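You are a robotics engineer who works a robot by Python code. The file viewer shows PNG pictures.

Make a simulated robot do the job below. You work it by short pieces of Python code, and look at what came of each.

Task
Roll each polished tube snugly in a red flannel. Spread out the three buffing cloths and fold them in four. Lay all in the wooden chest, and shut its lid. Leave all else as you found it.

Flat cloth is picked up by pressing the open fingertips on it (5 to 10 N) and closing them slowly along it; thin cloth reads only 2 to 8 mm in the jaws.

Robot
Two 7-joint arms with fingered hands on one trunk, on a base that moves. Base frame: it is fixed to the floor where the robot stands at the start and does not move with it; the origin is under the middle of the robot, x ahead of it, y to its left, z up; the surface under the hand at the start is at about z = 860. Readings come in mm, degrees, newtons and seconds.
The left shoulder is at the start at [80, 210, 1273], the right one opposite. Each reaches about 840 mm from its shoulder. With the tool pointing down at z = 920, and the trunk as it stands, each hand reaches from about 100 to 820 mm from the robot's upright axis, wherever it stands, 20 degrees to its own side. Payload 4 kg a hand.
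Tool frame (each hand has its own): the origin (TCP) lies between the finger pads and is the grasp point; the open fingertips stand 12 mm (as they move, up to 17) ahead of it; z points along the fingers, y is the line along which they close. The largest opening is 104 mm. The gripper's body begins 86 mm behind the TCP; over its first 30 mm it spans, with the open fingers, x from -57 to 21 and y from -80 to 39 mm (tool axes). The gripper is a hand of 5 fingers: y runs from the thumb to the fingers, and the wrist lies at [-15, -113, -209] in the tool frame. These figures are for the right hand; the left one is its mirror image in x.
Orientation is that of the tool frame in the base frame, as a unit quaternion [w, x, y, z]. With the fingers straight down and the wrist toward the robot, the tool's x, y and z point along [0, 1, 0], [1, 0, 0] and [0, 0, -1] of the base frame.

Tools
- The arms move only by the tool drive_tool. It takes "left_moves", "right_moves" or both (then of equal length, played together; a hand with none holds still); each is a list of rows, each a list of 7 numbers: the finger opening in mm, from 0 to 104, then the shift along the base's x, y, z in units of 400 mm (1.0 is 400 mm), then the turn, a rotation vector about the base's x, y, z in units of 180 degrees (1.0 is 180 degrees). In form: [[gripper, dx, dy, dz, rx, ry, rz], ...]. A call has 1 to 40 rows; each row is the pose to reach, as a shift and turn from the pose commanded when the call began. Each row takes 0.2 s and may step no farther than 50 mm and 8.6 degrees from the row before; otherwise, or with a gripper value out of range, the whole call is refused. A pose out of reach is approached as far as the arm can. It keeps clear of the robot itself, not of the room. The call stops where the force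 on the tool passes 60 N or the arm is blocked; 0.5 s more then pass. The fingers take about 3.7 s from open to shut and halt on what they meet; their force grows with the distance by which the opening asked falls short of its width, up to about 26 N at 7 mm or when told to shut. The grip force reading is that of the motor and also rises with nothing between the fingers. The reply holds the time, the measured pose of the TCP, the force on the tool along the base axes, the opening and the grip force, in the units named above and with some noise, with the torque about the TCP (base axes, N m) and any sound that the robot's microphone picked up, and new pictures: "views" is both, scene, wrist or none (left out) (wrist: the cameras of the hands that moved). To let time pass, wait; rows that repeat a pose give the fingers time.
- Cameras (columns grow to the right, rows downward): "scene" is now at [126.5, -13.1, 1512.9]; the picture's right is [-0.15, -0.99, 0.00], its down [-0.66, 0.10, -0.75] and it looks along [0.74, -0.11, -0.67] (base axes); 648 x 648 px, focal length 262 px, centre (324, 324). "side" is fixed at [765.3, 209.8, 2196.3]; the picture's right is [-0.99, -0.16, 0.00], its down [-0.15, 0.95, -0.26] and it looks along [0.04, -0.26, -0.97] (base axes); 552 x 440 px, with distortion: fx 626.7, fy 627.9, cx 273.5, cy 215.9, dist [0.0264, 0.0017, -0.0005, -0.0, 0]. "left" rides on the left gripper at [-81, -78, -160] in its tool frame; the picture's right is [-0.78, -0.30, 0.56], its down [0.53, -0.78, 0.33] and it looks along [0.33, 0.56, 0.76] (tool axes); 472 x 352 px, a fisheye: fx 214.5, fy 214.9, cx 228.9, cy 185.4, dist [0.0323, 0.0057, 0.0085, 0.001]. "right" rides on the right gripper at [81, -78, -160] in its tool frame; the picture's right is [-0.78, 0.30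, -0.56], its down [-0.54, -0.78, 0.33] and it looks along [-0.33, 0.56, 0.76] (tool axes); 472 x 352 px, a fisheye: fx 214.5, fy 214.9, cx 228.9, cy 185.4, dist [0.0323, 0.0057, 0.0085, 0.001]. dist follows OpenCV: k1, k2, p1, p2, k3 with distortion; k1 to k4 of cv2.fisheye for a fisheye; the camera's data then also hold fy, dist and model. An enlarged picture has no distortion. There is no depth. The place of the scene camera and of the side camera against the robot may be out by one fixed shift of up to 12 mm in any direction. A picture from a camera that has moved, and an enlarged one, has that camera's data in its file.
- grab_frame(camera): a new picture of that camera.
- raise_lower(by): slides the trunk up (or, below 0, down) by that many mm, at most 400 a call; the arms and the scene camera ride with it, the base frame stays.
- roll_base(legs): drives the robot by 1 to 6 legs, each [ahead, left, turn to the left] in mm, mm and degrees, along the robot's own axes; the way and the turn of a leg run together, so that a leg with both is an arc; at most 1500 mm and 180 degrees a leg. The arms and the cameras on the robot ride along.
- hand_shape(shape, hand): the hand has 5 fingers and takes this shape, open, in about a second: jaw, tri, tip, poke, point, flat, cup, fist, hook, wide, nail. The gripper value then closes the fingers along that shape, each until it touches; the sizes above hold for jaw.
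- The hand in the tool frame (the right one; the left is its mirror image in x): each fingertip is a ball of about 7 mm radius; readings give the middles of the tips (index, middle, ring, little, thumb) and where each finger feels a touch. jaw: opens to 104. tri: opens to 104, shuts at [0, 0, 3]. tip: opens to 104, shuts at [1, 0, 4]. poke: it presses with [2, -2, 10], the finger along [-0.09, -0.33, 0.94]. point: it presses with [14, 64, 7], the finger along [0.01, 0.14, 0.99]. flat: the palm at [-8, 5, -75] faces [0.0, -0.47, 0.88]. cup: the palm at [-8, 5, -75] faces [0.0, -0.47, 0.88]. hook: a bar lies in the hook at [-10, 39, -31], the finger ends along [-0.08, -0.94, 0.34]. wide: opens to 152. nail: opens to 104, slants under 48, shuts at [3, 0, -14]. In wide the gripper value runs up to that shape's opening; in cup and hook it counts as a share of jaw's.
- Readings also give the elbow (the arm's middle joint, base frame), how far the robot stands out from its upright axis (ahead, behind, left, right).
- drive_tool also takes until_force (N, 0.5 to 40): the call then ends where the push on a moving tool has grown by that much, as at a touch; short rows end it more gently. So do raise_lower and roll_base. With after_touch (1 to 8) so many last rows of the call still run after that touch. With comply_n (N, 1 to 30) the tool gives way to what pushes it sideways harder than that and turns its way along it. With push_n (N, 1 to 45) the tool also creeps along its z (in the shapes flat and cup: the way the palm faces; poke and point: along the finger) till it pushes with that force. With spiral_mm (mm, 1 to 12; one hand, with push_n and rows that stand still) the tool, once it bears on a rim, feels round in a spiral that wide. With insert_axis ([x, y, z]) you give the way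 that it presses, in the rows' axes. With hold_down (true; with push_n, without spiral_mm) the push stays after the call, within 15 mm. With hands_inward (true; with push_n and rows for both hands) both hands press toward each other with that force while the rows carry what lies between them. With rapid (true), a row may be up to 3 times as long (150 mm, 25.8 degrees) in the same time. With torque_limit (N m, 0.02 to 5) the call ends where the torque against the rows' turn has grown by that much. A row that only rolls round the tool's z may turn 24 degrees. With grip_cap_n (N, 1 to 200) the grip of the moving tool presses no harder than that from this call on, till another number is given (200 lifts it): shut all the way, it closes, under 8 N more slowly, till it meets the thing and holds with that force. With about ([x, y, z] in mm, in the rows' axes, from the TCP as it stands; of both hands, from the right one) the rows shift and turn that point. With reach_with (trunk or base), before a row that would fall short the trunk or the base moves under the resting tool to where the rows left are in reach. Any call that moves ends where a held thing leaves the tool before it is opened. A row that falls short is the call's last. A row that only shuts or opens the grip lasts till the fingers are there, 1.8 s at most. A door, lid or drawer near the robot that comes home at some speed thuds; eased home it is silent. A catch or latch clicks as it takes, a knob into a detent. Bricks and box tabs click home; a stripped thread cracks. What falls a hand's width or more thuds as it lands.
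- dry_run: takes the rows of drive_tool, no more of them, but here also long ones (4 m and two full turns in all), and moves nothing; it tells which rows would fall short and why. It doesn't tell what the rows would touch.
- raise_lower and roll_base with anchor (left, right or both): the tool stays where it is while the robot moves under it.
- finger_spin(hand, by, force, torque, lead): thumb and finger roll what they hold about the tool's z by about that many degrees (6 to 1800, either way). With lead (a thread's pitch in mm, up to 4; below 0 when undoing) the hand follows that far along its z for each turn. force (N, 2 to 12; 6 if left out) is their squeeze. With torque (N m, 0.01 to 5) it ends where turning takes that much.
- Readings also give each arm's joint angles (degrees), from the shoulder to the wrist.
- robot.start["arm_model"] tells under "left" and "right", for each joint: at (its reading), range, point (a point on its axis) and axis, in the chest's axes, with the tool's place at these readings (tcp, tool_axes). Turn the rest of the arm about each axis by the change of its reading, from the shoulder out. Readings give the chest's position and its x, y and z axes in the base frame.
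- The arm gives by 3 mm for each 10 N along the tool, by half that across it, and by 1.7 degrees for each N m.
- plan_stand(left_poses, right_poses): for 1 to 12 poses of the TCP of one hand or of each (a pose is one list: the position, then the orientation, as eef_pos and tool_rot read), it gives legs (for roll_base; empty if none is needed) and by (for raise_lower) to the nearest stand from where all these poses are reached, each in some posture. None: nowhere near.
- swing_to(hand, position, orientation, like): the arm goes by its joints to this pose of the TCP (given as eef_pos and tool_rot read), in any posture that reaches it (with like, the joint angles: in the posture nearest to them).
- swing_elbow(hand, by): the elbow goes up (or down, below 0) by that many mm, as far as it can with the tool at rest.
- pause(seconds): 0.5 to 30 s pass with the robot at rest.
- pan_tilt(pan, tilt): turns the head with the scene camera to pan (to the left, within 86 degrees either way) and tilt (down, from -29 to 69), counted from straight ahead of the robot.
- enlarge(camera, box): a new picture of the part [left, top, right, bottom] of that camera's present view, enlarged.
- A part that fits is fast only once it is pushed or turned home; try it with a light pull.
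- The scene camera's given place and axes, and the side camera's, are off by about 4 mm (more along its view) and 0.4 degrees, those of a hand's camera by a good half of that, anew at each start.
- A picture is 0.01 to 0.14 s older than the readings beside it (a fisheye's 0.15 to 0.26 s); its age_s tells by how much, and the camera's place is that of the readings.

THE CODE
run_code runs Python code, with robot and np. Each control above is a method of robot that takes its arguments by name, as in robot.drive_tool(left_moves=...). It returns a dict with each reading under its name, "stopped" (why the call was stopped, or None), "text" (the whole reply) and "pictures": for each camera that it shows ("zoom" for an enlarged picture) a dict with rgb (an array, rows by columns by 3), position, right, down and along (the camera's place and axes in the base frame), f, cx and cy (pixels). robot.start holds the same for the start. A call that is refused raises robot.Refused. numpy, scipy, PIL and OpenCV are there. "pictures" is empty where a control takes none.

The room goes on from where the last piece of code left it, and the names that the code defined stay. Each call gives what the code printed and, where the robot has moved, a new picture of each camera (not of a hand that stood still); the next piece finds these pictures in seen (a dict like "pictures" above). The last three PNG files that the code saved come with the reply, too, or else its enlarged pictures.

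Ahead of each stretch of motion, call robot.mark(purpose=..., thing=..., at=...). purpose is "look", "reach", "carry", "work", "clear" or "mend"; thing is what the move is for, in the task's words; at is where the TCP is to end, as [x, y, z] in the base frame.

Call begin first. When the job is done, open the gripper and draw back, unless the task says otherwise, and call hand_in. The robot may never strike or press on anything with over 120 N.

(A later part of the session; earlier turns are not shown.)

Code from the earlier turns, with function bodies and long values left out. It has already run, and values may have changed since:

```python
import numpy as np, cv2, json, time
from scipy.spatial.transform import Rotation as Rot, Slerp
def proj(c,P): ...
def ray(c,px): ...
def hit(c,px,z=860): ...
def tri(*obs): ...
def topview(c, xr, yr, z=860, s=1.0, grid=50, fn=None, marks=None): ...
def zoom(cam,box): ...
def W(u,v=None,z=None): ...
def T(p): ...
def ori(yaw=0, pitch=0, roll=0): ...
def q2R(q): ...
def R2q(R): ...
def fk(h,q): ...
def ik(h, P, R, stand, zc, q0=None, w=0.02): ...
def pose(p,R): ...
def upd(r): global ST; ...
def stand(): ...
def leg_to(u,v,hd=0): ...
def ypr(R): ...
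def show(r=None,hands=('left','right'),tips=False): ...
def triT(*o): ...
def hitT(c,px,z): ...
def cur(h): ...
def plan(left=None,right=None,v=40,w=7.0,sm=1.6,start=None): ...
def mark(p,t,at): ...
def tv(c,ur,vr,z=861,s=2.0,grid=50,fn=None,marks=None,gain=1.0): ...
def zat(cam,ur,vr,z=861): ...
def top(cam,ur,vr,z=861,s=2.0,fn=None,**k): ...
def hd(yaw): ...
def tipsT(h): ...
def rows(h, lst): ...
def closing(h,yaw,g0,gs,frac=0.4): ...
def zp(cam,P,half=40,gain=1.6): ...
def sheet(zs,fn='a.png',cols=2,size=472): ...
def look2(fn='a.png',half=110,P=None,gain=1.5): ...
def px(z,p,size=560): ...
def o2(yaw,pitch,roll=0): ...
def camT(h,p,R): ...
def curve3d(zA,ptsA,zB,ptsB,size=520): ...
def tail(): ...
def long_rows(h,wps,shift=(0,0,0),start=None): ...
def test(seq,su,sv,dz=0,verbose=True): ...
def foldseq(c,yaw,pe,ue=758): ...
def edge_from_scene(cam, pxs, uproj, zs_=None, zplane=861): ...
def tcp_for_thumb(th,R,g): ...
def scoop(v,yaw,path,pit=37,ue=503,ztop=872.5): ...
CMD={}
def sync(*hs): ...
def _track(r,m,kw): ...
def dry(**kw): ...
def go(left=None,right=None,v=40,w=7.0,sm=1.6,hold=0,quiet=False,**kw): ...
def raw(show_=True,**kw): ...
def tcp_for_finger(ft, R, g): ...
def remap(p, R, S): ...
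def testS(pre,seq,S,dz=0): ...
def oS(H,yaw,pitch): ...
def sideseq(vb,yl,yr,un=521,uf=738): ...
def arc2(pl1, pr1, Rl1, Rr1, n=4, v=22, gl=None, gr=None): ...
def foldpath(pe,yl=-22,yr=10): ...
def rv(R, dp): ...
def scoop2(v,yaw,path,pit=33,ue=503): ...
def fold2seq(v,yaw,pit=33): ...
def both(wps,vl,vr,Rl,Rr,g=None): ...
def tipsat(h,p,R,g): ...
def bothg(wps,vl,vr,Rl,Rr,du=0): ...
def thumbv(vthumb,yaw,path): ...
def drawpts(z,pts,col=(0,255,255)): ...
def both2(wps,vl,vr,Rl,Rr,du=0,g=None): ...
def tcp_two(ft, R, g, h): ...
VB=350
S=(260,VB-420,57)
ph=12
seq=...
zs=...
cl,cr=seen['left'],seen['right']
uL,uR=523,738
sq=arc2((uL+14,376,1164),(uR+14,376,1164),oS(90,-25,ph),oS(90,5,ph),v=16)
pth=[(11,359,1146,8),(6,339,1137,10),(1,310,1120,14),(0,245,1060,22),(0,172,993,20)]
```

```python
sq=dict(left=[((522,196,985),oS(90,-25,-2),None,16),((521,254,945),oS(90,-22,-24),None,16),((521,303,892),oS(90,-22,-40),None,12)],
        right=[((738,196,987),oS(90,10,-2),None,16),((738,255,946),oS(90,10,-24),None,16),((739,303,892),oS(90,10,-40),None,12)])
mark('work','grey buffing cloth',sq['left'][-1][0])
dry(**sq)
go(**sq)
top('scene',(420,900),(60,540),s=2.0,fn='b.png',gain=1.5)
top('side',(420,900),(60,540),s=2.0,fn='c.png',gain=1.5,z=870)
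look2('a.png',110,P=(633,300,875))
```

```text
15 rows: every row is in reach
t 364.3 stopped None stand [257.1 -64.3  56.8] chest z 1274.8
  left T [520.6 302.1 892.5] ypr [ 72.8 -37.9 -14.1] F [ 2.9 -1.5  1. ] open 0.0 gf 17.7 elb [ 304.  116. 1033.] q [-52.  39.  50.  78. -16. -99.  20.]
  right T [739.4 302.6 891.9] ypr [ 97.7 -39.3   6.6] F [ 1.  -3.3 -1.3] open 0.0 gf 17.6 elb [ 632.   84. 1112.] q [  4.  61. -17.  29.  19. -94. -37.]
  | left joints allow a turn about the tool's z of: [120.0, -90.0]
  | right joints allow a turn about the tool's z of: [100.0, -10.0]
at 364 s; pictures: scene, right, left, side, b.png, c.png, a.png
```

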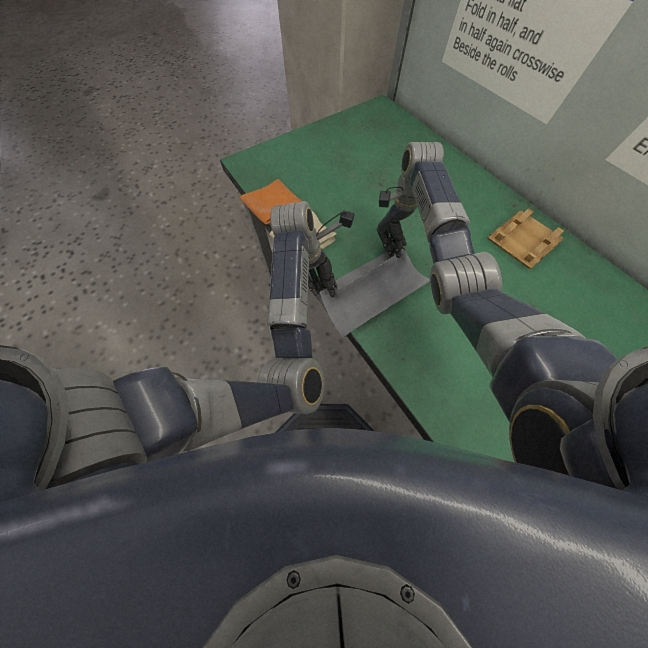

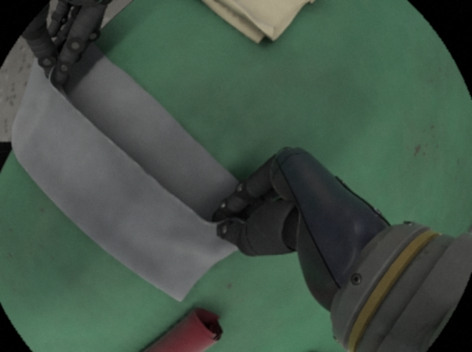

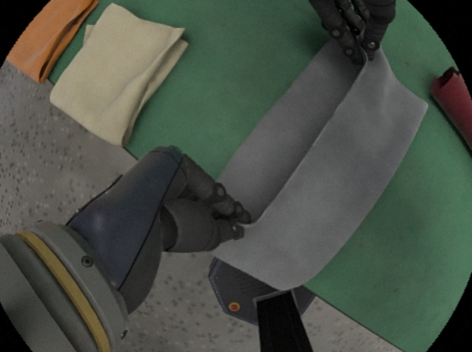

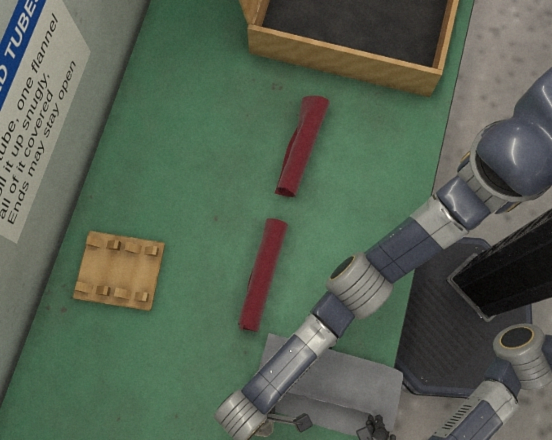

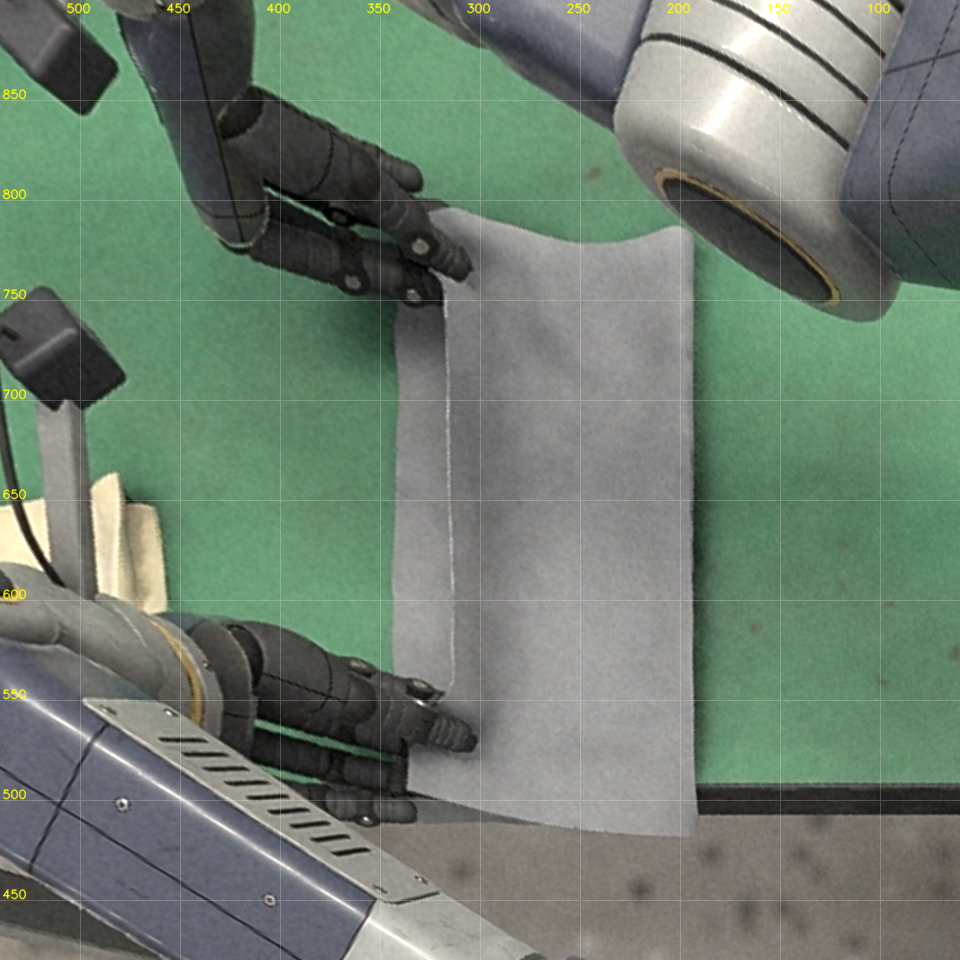

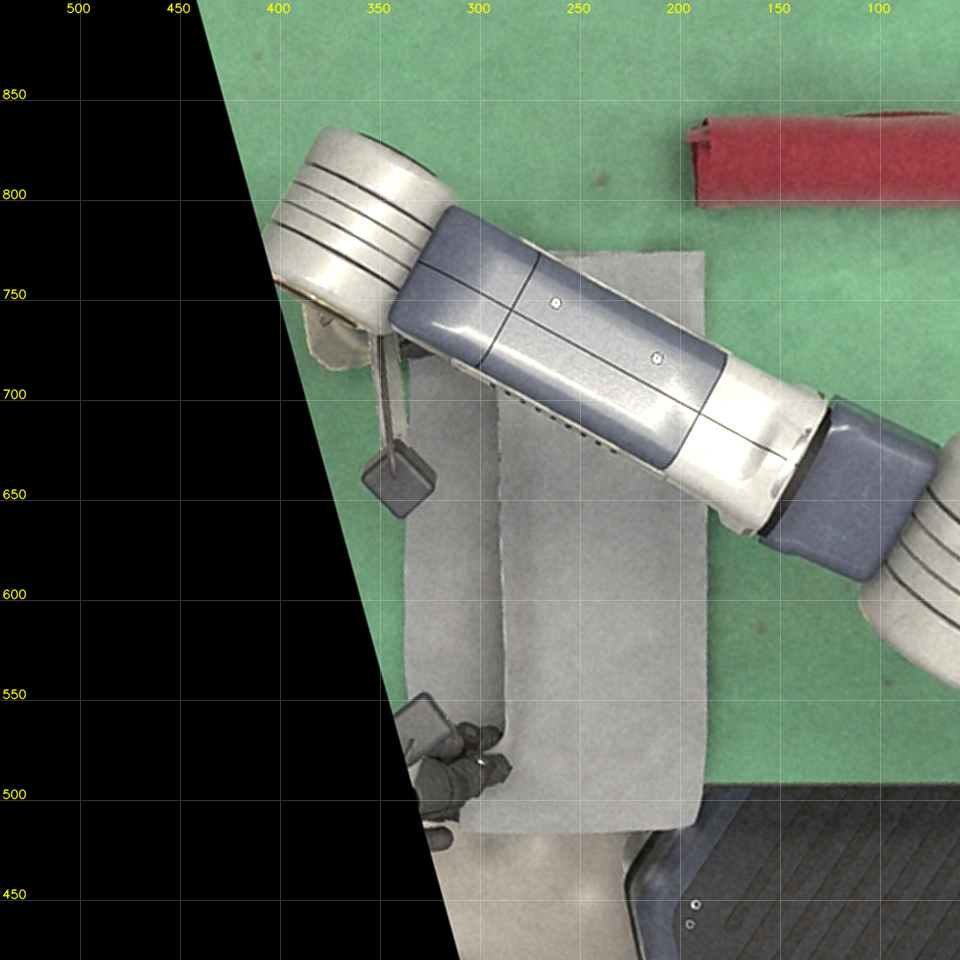

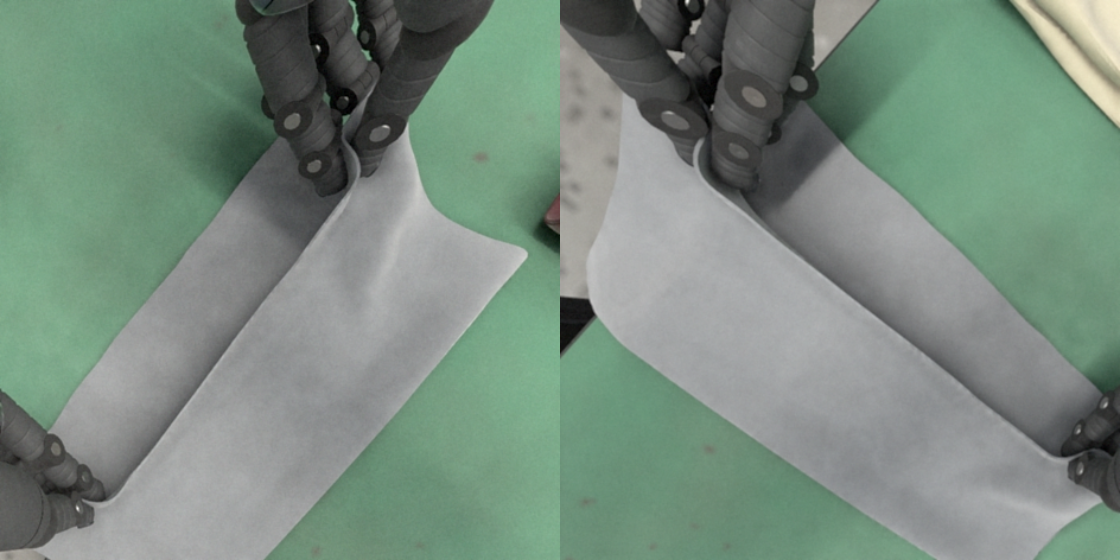

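```python
pl=[(317,884,-45,0,5),(323,887,-42,18,4),(326,887,-38,20,3),(342,884,-18,22,7),(362,881,0,22,8),(382,886,4,24,10),(380,950,6,30,20)]
sq=dict(left=[((520,v_,z_),oS(90,-22+min(0,0),p_),g_,s_) for v_,z_,p_,g_,s_ in pl],right=[((740,v_,z_),oS(90,10,p_),g_,s_) for v_,z_,p_,g_,s_ in pl])
for h in sq:
    for w_ in sq[h][:6]: print(h,tipsat(h,w_[0],w_[1],w_[2])[[0,2,4]].tolist())
dry(**sq,sm=1.2)
```

```text
left [[528.0, 317.0, 878.0], [498.0, 329.0, 872.0], [517.0, 310.0, 887.0]]
left [[532.0, 330.0, 876.0], [501.0, 342.0, 870.0], [514.0, 309.0, 895.0]]
left [[532.0, 334.0, 876.0], [502.0, 347.0, 870.0], [513.0, 311.0, 895.0]]
left [[532.0, 355.0, 876.0], [502.0, 368.0, 875.0], [513.0, 324.0, 887.0]]
left [[532.0, 376.0, 877.0], [502.0, 390.0, 881.0], [513.0, 344.0, 878.0]]
left [[533.0, 398.0, 883.0], [502.0, 411.0, 888.0], [513.0, 364.0, 882.0]]
right [[733.0, 318.0, 877.0], [765.0, 326.0, 875.0], [741.0, 309.0, 887.0]]
right [[731.0, 331.0, 874.0], [764.0, 339.0, 873.0], [743.0, 309.0, 896.0]]
right [[731.0, 336.0, 874.0], [764.0, 344.0, 873.0], [743.0, 310.0, 896.0]]
right [[731.0, 357.0, 875.0], [763.0, 364.0, 877.0], [743.0, 323.0, 887.0]]
right [[731.0, 379.0, 877.0], [763.0, 385.0, 881.0], [743.0, 343.0, 878.0]]
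right [[731.0, 400.0, 883.0], [763.0, 406.0, 888.0], [743.0, 363.0, 882.0]]
20 rows: right hand would fall short: row 5 (row 5: joint 4 at its end (1 is at the shoulder); short by 4.0 mm and 0.0 degrees; another posture of the arm reaches the last pose; with reach_with the robot looks for a place from which the rows are in reach)
at 364 s; pictures: scene, side
```

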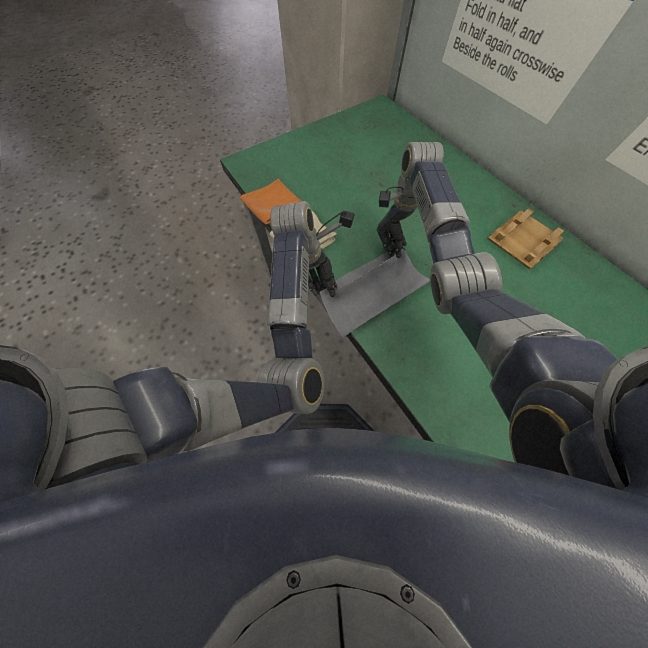

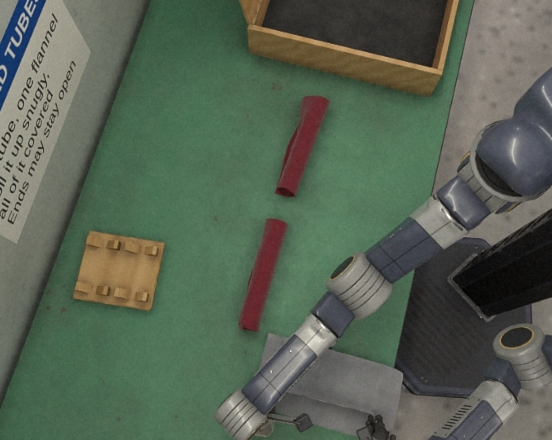

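```python
pl=[(316,884,-41,0,5),(322,886,-39,18,4),(325,886,-35,20,3),(336,883,-16,22,7),(349,880.5,0,22,8),(374,883,3,24,10),(374,950,6,30,20)]
sq=dict(left=[((520,v_,z_),oS(90,-22,p_),g_,s_) for v_,z_,p_,g_,s_ in pl],right=[((740,v_,z_),oS(90,10,p_),g_,s_) for v_,z_,p_,g_,s_ in pl])
m=plan(start=CMD,**sq,sm=1.2); t=robot.dry_run(**m)['text']; print(t[:200])
if 'every row' in t:
    mark('clear','grey buffing cloth',sq['left'][-1][0])
    go(**sq,sm=1.2)
top('scene',(420,900),(60,540),s=2.0,fn='b.png',gain=1.5)
look2('a.png',110,P=(633,280,865))
```

```text
every row is in reach
left fingertips at the last pose, as now bent (base frame): [[567.0, 312.0, 946.0], [550.0, 322.0, 946.0], [534.0, 327.0, 952.0], [521.0, 334.0, 964.0], [555.0, 311.0, 946.0]]
ri
t 368.7 stopped None stand [257.1 -64.4  56.8] chest z 1275.1
  left T [520.  372.8 950.5] ypr [67.9  5.5  2.5] F [ 2.  -0.5 -2.5] open 30.6 gf 0.0 elb [ 251.   92. 1004.] q [-62.  28.  37.  93. -42. -79.  28.]
  right T [739.8 373.  949.6] ypr [100.2   5.8  -0.9] F [-1.1 -0.8 -0.2] open 27.4 gf 0.1 elb [ 604.   18. 1038.] q [ 10.  42.  -6.  66.  34. -77. -47.]
  | left joints allow a turn about the tool's z of: [220.0, -140.0]
  | right joints allow a turn about the tool's z of: [160.0, -60.0]
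at 369 s; pictures: scene, right, left, side, b.png, a.png
```

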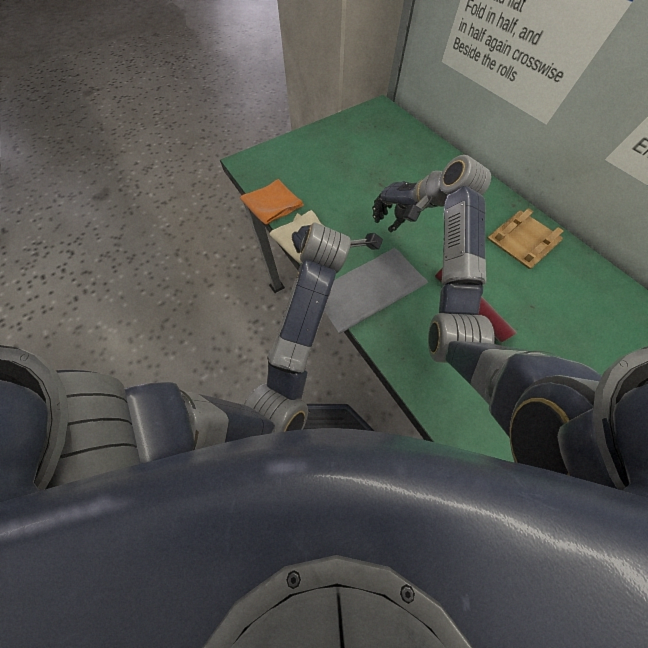

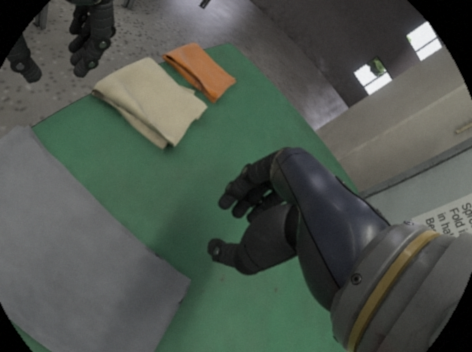

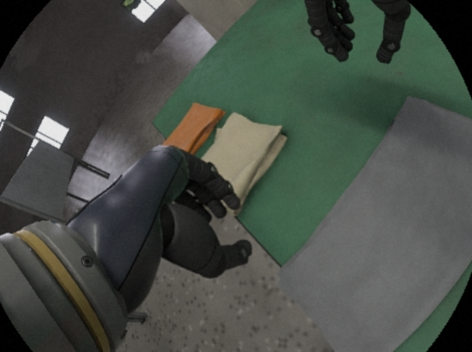

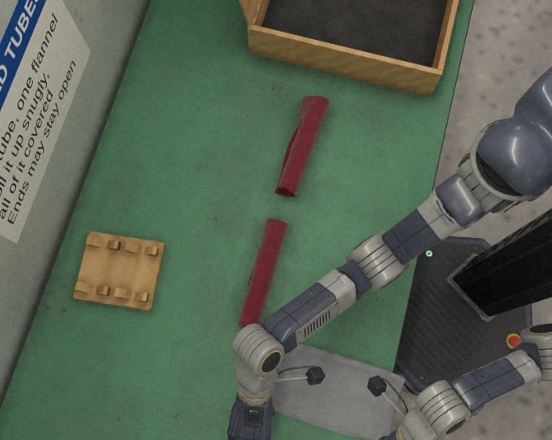

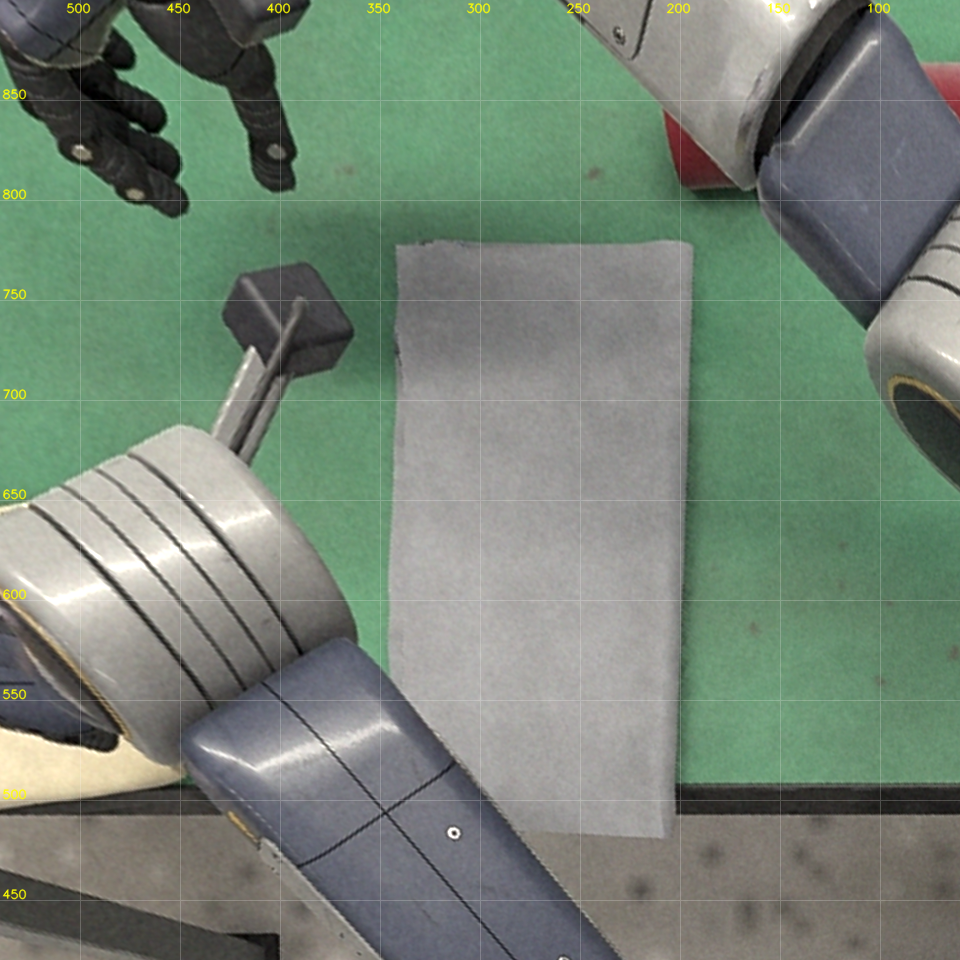

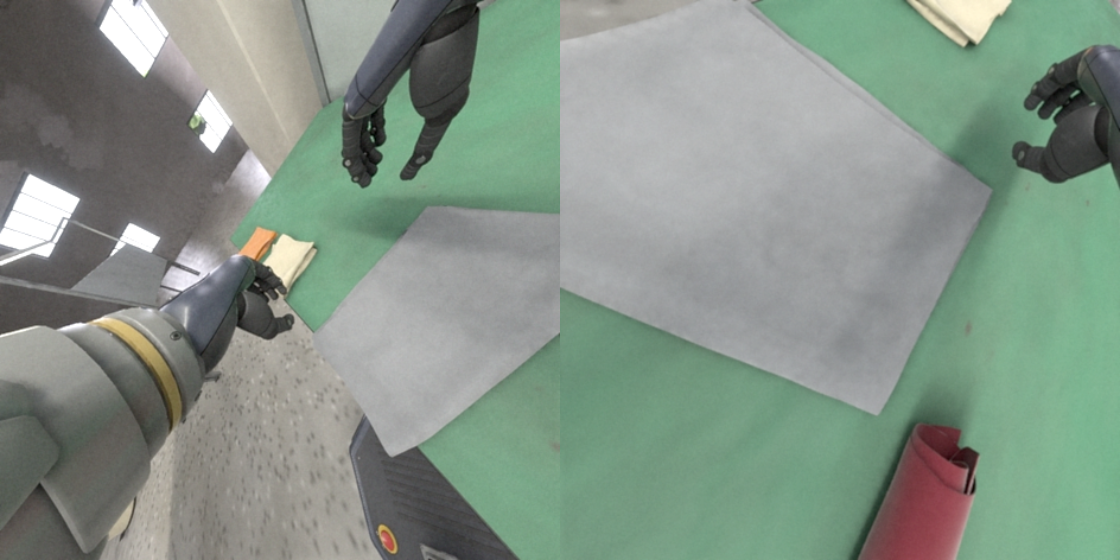

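```python
mark('reach','grey buffing cloth',(580,287,950))
r=upd(robot.roll_base(legs=[leg_to(70,268,0)])); sync(); show()
z1=top('scene',(440,840),(80,480),s=2.2,fn='b.png',gain=1.5)
top('left',(440,840),(80,480),s=2.0,fn='c.png',gain=1.5,z=864)
```

```text
t 371.7 stopped None stand [ 70.4 264.3   0. ] chest z 1275.1
  left T [582.9 282.7 950.2] ypr [11.2  5.5  2.6] F [-0.6 -1.1 -1.6] open 30.6 gf 0.1 elb [ 200.  354. 1003.] q [-62.  28.  37.  93. -42. -79.  28.]
  right T [703.8  98.8 949.8] ypr [43.3  5.8 -0.8] F [-2.3 -0.4 -1.4] open 27.4 gf 0.0 elb [ 333.   20. 1038.] q [ 10.  42.  -6.  66.  34. -77. -47.]
at 372 s; pictures: scene, right, left, side, b.png, c.png
```

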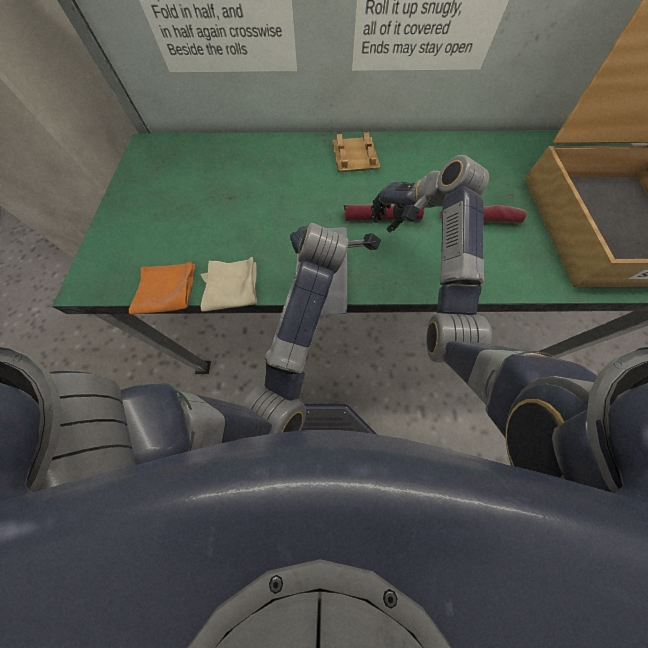

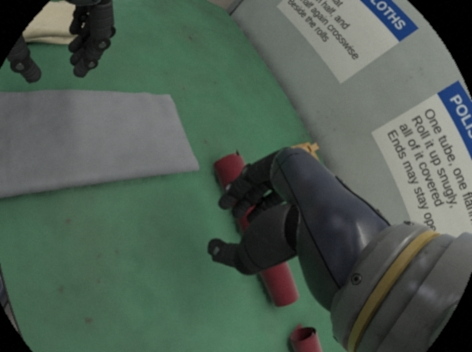

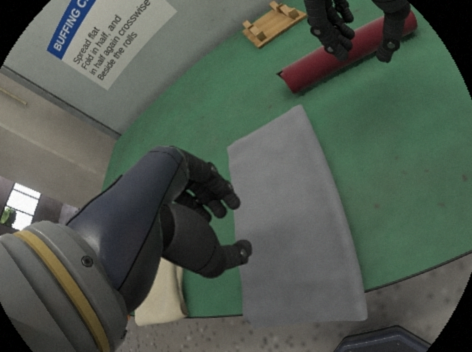

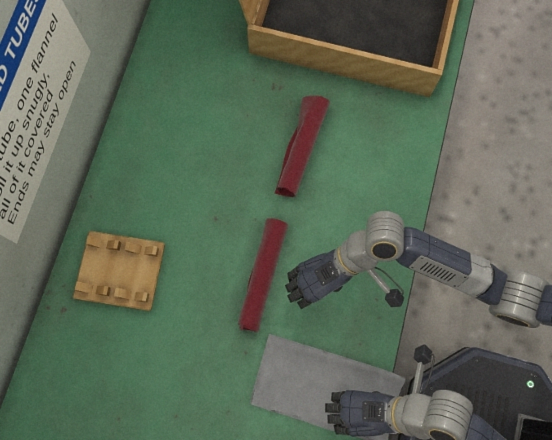

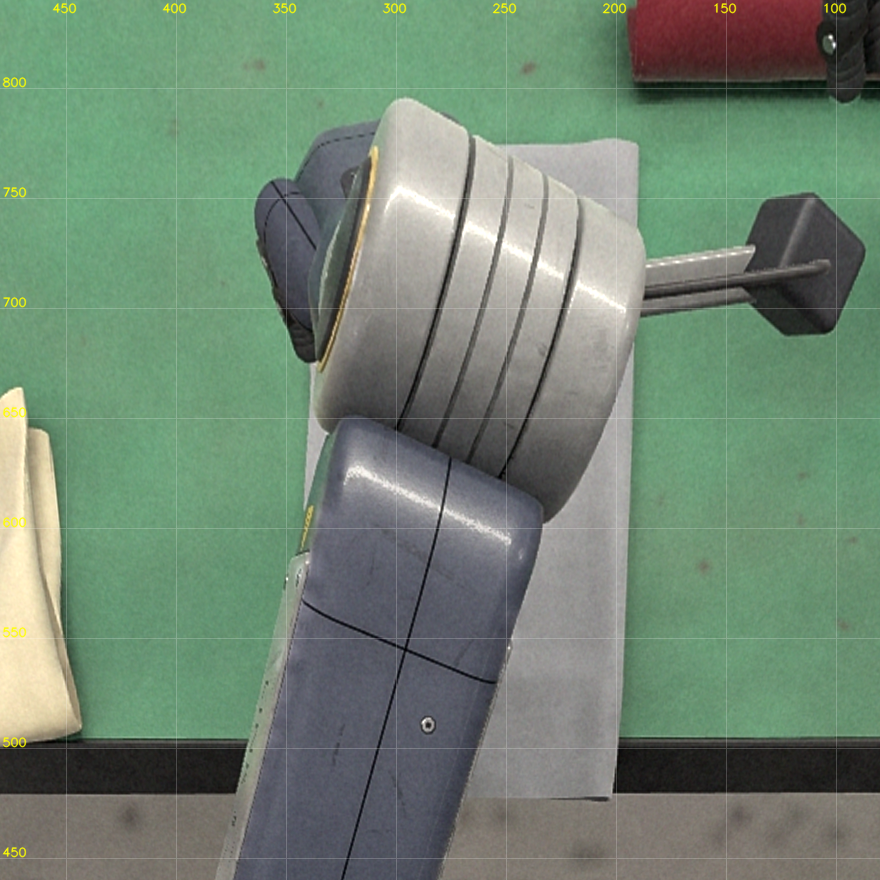

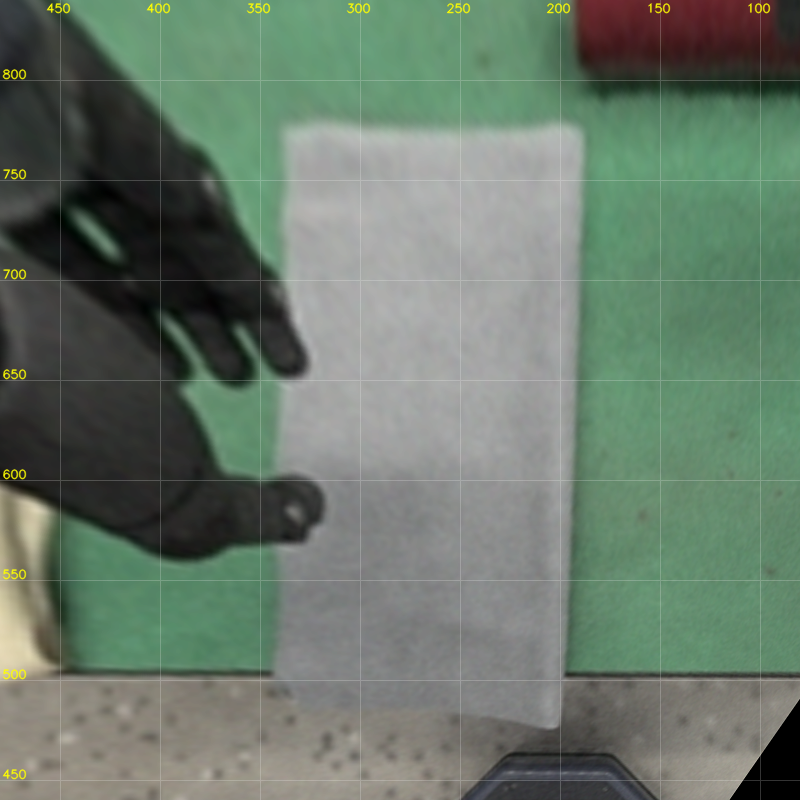

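```python
def clear_check(sq,**kw):
    m=plan(start=CMD,**sq,**kw); out=[]
    for a,b in zip(m['left_moves'],m['right_moves']):
        P={}
        for h,r_ in (('left',a),('right',b)):
            p=CMD[h][0]+T(np.array(r_[1:4])*400); R=Rot.from_rotvec(np.array(r_[4:])*np.pi)*CMD[h][1]
            P[h]=(p+T(R.apply([(81 if h=='right' else -81),-78,-160])),tipsat(h,p,R,r_[0]))
        out.append((round(np.linalg.norm(P['left'][0]-P['right'][0])),round(np.linalg.norm(P['left'][1][0]-P['right'][1][0])),int(P['left'][1][:,2].min()),int(P['right'][1][:,2].min())))
    print(out)
vL,vR=315,227
pA0=((-45,900,56,35),(-40,838,58,15))
sq=dict(left=scoop2(vL,-25,pA0),right=scoop2(vR,25,pA0))
clear_check(sq)
m=plan(start=CMD,**sq); t=robot.dry_run(**m)['text']; print(t[:200])
if 'every row' in t:
    mark('reach','grey buffing cloth',sq['left'][-1][0])
    go(**sq)
z1=top('scene',(440,840),(80,480),s=2.2,fn='b.png',gain=1.5)
zs=[zp('left',(490,vL-20,855),60,2.0),zp('right',(490,vR+20,855),60,2.0)]; sheet(zs,'a.png',size=560)
```

```text
[(106, 189, 944, 943), (99, 168, 939, 938), (90, 146, 934, 933), (82, 125, 928, 928), (73, 103, 922, 922), (65, 82, 916, 916), (57, 61, 910, 910), (50, 41, 904, 904), (47, 28, 896, 896), (46, 26, 883, 883), (46, 26, 869, 869), (46, 26, 855, 855), (46, 26, 843, 843), (45, 26, 838, 838)]
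every row is in reach
left fingertips at the last pose, as now bent (base frame): [[534.0, 232.0, 869.0], [543.0, 246.0, 869.0], [551.0, 261.0, 873.0], [554.0, 276.0, 884.0], [505.0, 257.0, 845.0]]
ri
t 375.4 stopped None stand [ 70.4 264.5   0. ] chest z 1275.0
  left T [488.9 304.5 860. ] ypr [-25.1  33.   -0.1] F [-0.8 -1.9 -1.2] open 56.5 gf 0.1 elb [  68.  588. 1010.] q [-56. -24.  20. 102. -41. -15.  53.]
  right T [489.2 240.1 860.4] ypr [25.1 32.7 -0.2] F [ 0.9 -0.4  0. ] open 57.6 gf 0.0 elb [  24.   35. 1003.] q [ -6. -21. -14. 102.  15. -12. -22.]
  | left joints allow a turn about the tool's z of: [30.0, -160.0]
  | right joints allow a turn about the tool's z of: [10.0, 0.0]
at 375 s; pictures: scene, right, left, side, b.png, a.png
```

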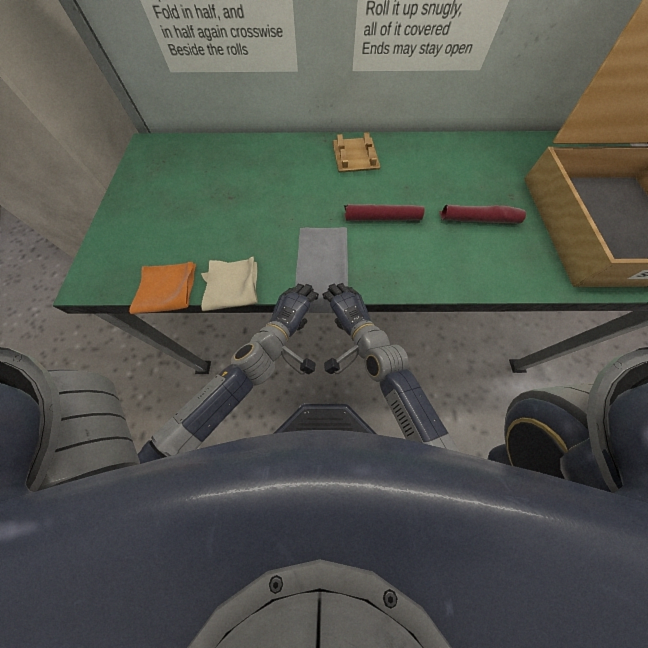

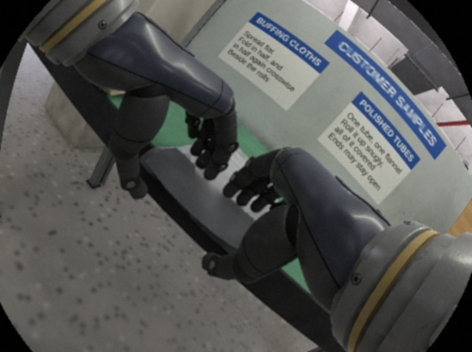

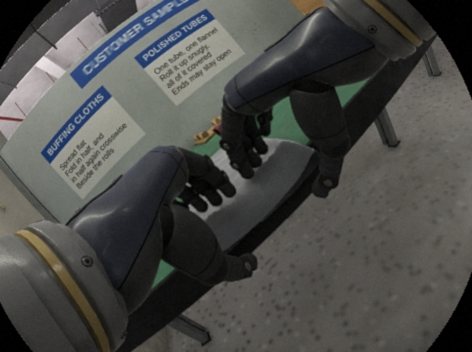

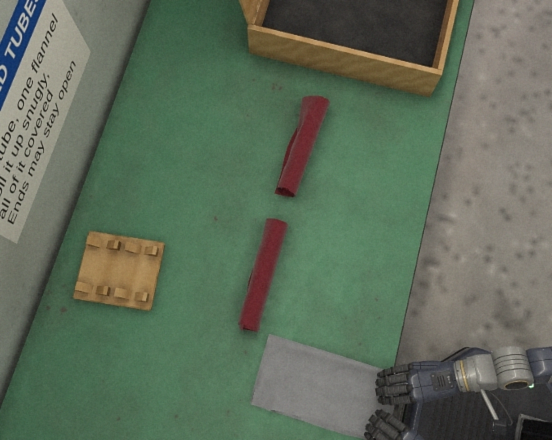

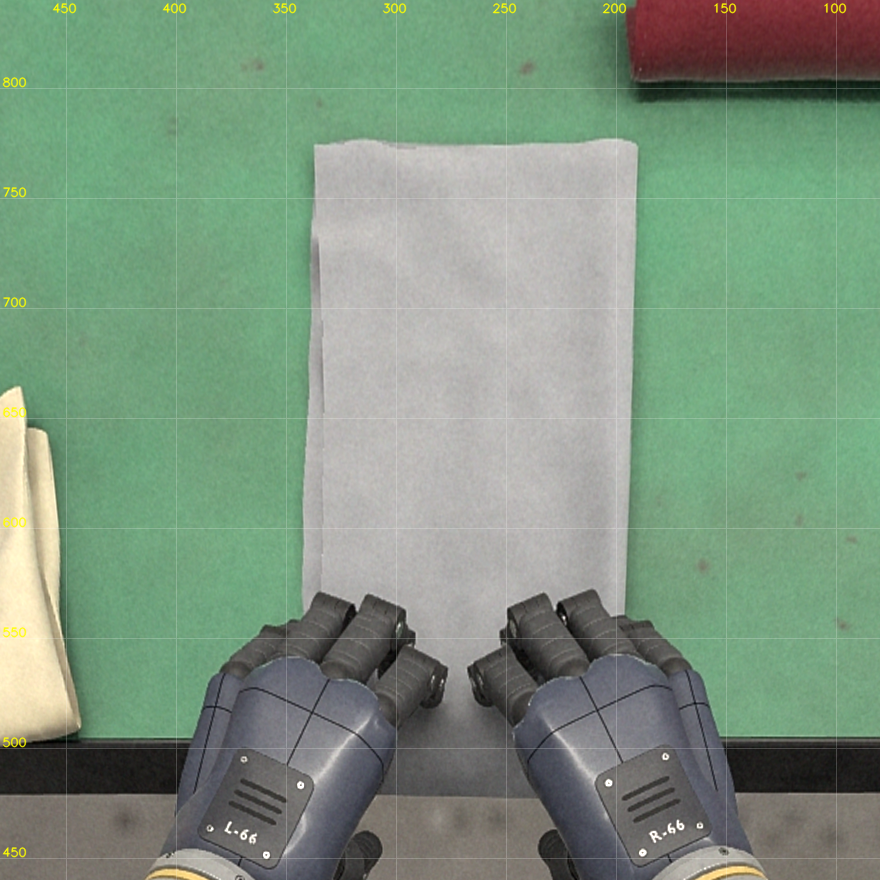

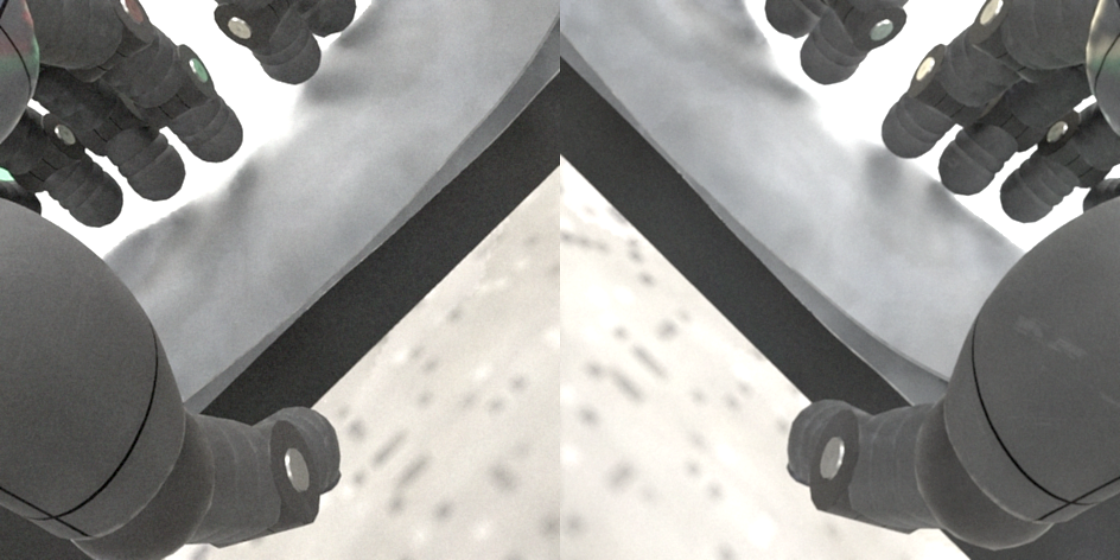

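```python
k=zs[0]['rgb'].shape[1]/560
for up_ in (478,481):
    print(edge_from_scene(zs[0],[(203*k,410*k),(260*k,355*k),(330*k,290*k),(450*k,183*k),(540*k,92*k)],up_,z1).tolist())
    print(edge_from_scene(zs[1],[(353*k,408*k),(300*k,357*k),(230*k,288*k),(120*k,175*k)],up_,z1).tolist())
top('side',(440,560),(160,380),s=4.0,fn='c.png',gain=1.5,z=845)
sheet([zp('right',(490,vL,850),35,2.4),zp('left',(490,vR,850),35,2.4)],'a.png',size=520)
```

```text
[[486.3, 326.8, 844.3], [486.4, 310.2, 844.2], [486.8, 289.9, 843.4], [488.1, 254.6, 840.8], [487.6, 226.1, 841.7]]
[[487.7, 216.2, 841.6], [487.8, 231.7, 841.4], [487.7, 252.8, 841.5], [487.0, 287.0, 842.9]]
[[490.8, 327.6, 841.4], [490.9, 310.6, 841.3], [491.3, 289.8, 840.4], [492.7, 253.4, 837.7], [492.2, 224.2, 838.6]]
[[492.3, 215.3, 838.6], [492.4, 231.3, 838.4], [492.3, 252.9, 838.5], [491.6, 288.1, 839.9]]
at 375 s; pictures: c.png, a.png
```

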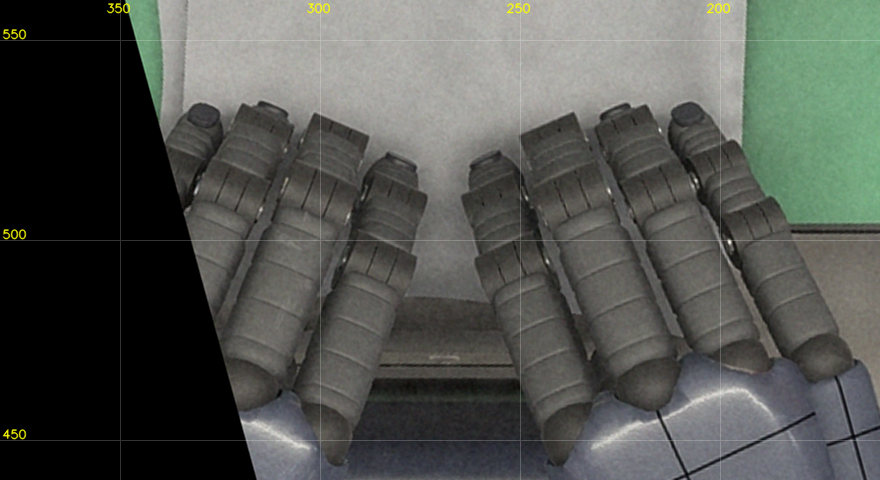

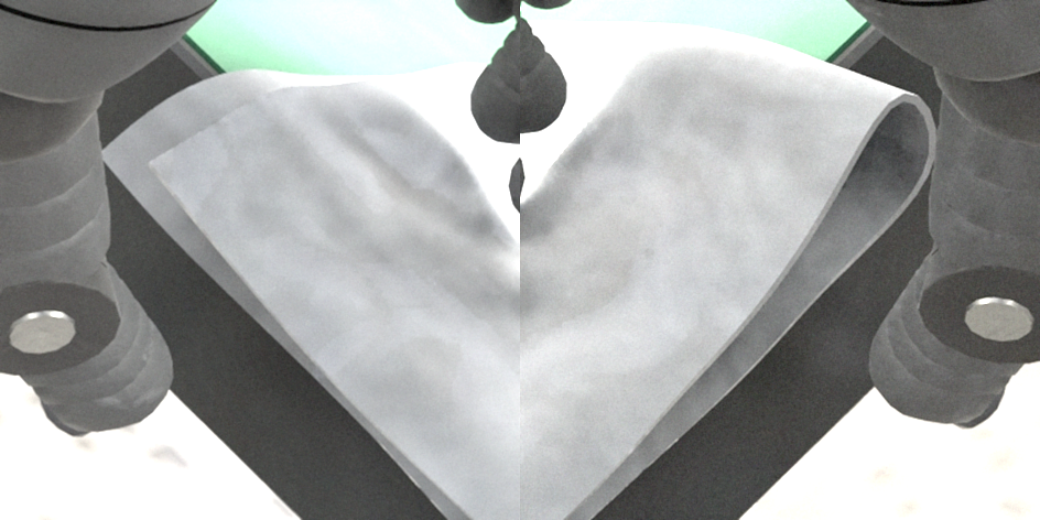

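```python
vL,vR=317.5,224
p1=((-28,829.5,66,8),(-11,830,66,6))
p2=((-11.5,842,56,5),(-13,852,46,5),(-14,862,38,5),(-10,871,32,5))
sq=dict(left=scoop2(vL,-25,p1,pit=35)+scoop2(vL,-25,p2[:1],pit=35)+scoop2(vL,-25,p2[1:]),right=scoop2(vR,25,p1,pit=35)+scoop2(vR,25,p2[:1],pit=35)+scoop2(vR,25,p2[1:]))
clear_check(sq,sm=1.0)
m=plan(start=CMD,**sq,sm=1.0); t=robot.dry_run(**m)['text']; print(t[:200])
if 'every row' in t:
    mark('reach','grey buffing cloth',sq['left'][-1][0])
    go(**sq,sm=1.0)
print(tipsT('left')[[0,4]],tipsT('right')[[0,4]])
zs=[zp('left',(500,vL-8,875),50,2),zp('right',(500,vR+8,875),50,2),zp('right',(500,vL,875),35,2),zp('left',(500,vR,875),35,2)]; sheet(zs,'a.png',size=480)
```

```text
[(47, 25, 835, 835), (50, 26, 831, 831), (51, 27, 830, 830), (51, 27, 830, 830), (52, 27, 830, 830), (53, 30, 834, 834), (54, 33, 840, 840), (55, 36, 846, 846), (55, 40, 852, 852), (57, 43, 857, 857), (58, 46, 863, 863), (59, 48, 868, 868), (60, 49, 871, 871)]
every row is in reach
left fingertips at the last pose, as now bent (base frame): [[565.0, 230.0, 902.0], [574.0, 245.0, 902.0], [582.0, 260.0, 905.0], [585.0, 275.0, 917.0], [516.0, 267.0, 864.0]]
ri
t 379.1 stopped None stand [ 70.4 264.5   0. ] chest z 1274.6
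  left T [509.7 310.2 885.6] ypr [-25.   33.3  -0.1] F [-1.6 -1.6 -1.4] open 32.1 gf 0.1 elb [  98.  608. 1011.] q [-72. -26.  34. 105. -31. -20.  49.]
  right T [509.7 232.5 886. ] ypr [25.1 32.9 -0. ] F [ 0.7 -1.1 -1.3] open 31.6 gf 0.1 elb [ 41.  34. 996.] q [ -8. -18. -11. 105.  15. -18. -20.]
  | left joints allow a turn about the tool's z of: [30.0, -300.0]
  | right joints allow a turn about the tool's z of: [20.0, -300.0]
[[526.6 295.1 894.6]
 [492.1 317.7 870.1]] [[526.2 246.8 895.2]
 [492.9 224.3 871. ]]
at 379 s; pictures: scene, right, left, side, a.png
```

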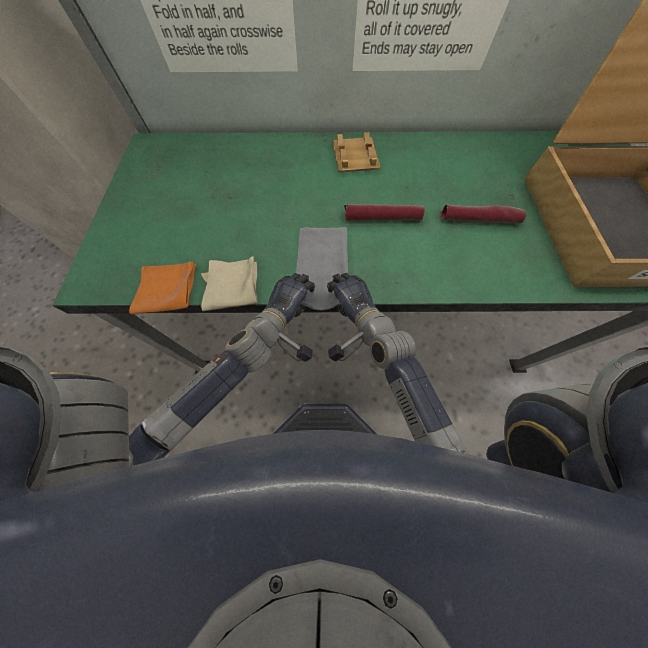

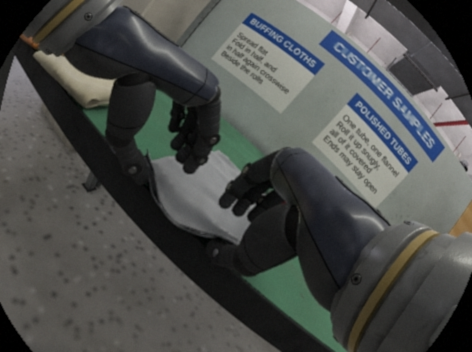

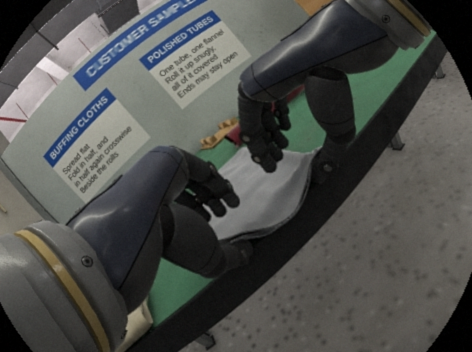

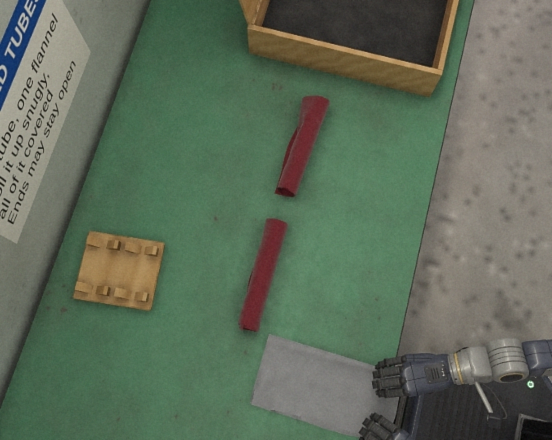

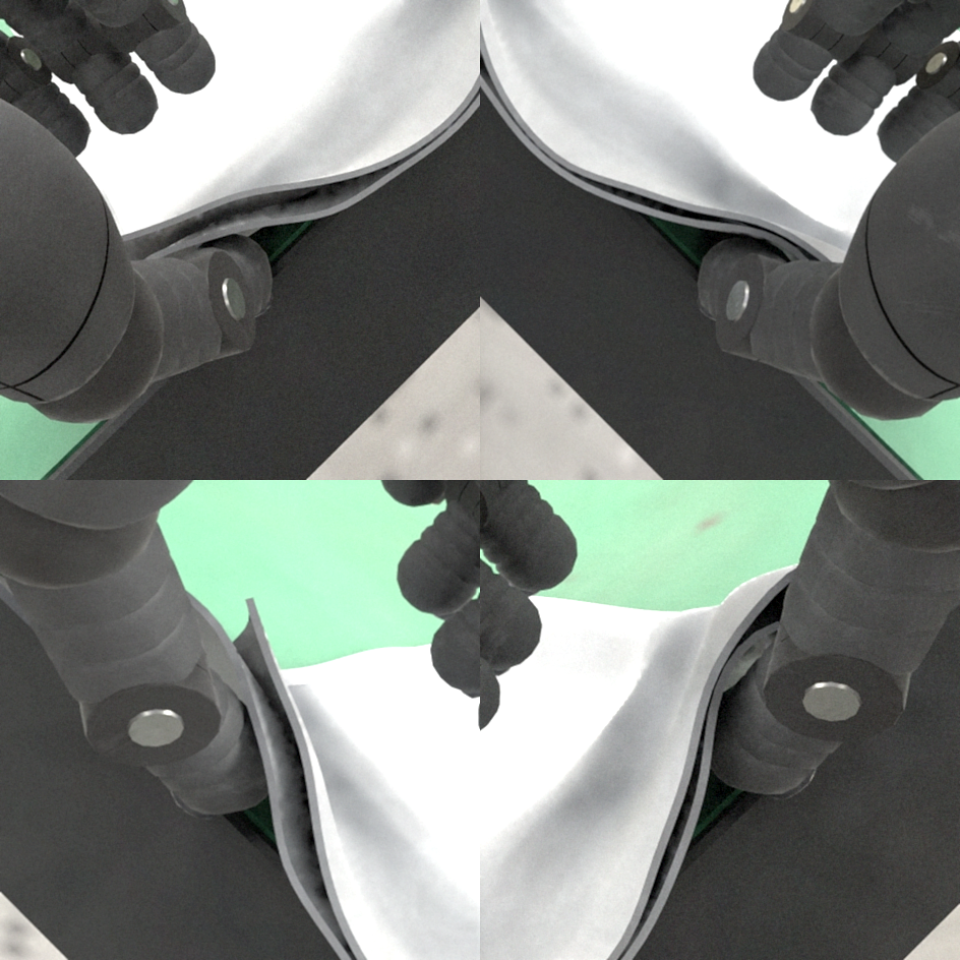

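```python
Rl=ori(-25,33); Rr=ori(25,33)
go(left=scoop2(vL-1,-25,((-3,872,29,5),))+[((506,vL-4,878.5),Rl,0,5)],right=scoop2(vR+1,25,((-3,872,29,5),))+[((506,vR+4,878.5),Rr,0,5)],sm=1.0,hold=3,grip_cap_n=18)
zs=[zp('left',(505,vL-8,878),50,2),zp('right',(505,vR+8,878),50,2),zp('right',(505,vL,880),35,2),zp('left',(505,vR,880),35,2)]; sheet(zs,'a.png',size=480)
z1=top('scene',(440,840),(80,480),s=2.2,fn='b.png',gain=1.5)
```

```text
t 381.8 stopped None stand [ 70.4 264.5   0. ] chest z 1274.6
  left T [505.5 313.8 878.4] ypr [-25.1  32.9  -0.2] F [-0.3 -1.7 -1.4] open 0.0 gf 18.1 elb [  92.  609. 1013.] q [-70. -26.  32. 105. -32. -18.  50.]
  right T [506.5 229.  878.7] ypr [25.1 32.9 -0. ] F [-0.2  1.3  0.3] open 0.0 gf 18.4 elb [ 38.  30. 997.] q [-10. -19.  -9. 104.  18. -17. -22.]
  | left_mean force: [-0.81, -1.48, -1.12]
  | right_mean force: [0.02, 1.02, 0.24]
  | left joints allow a turn about the tool's z of: [30.0, -300.0]
  | right joints allow a turn about the tool's z of: [20.0, -300.0]
at 382 s; pictures: scene, right, left, side, a.png, b.png
```

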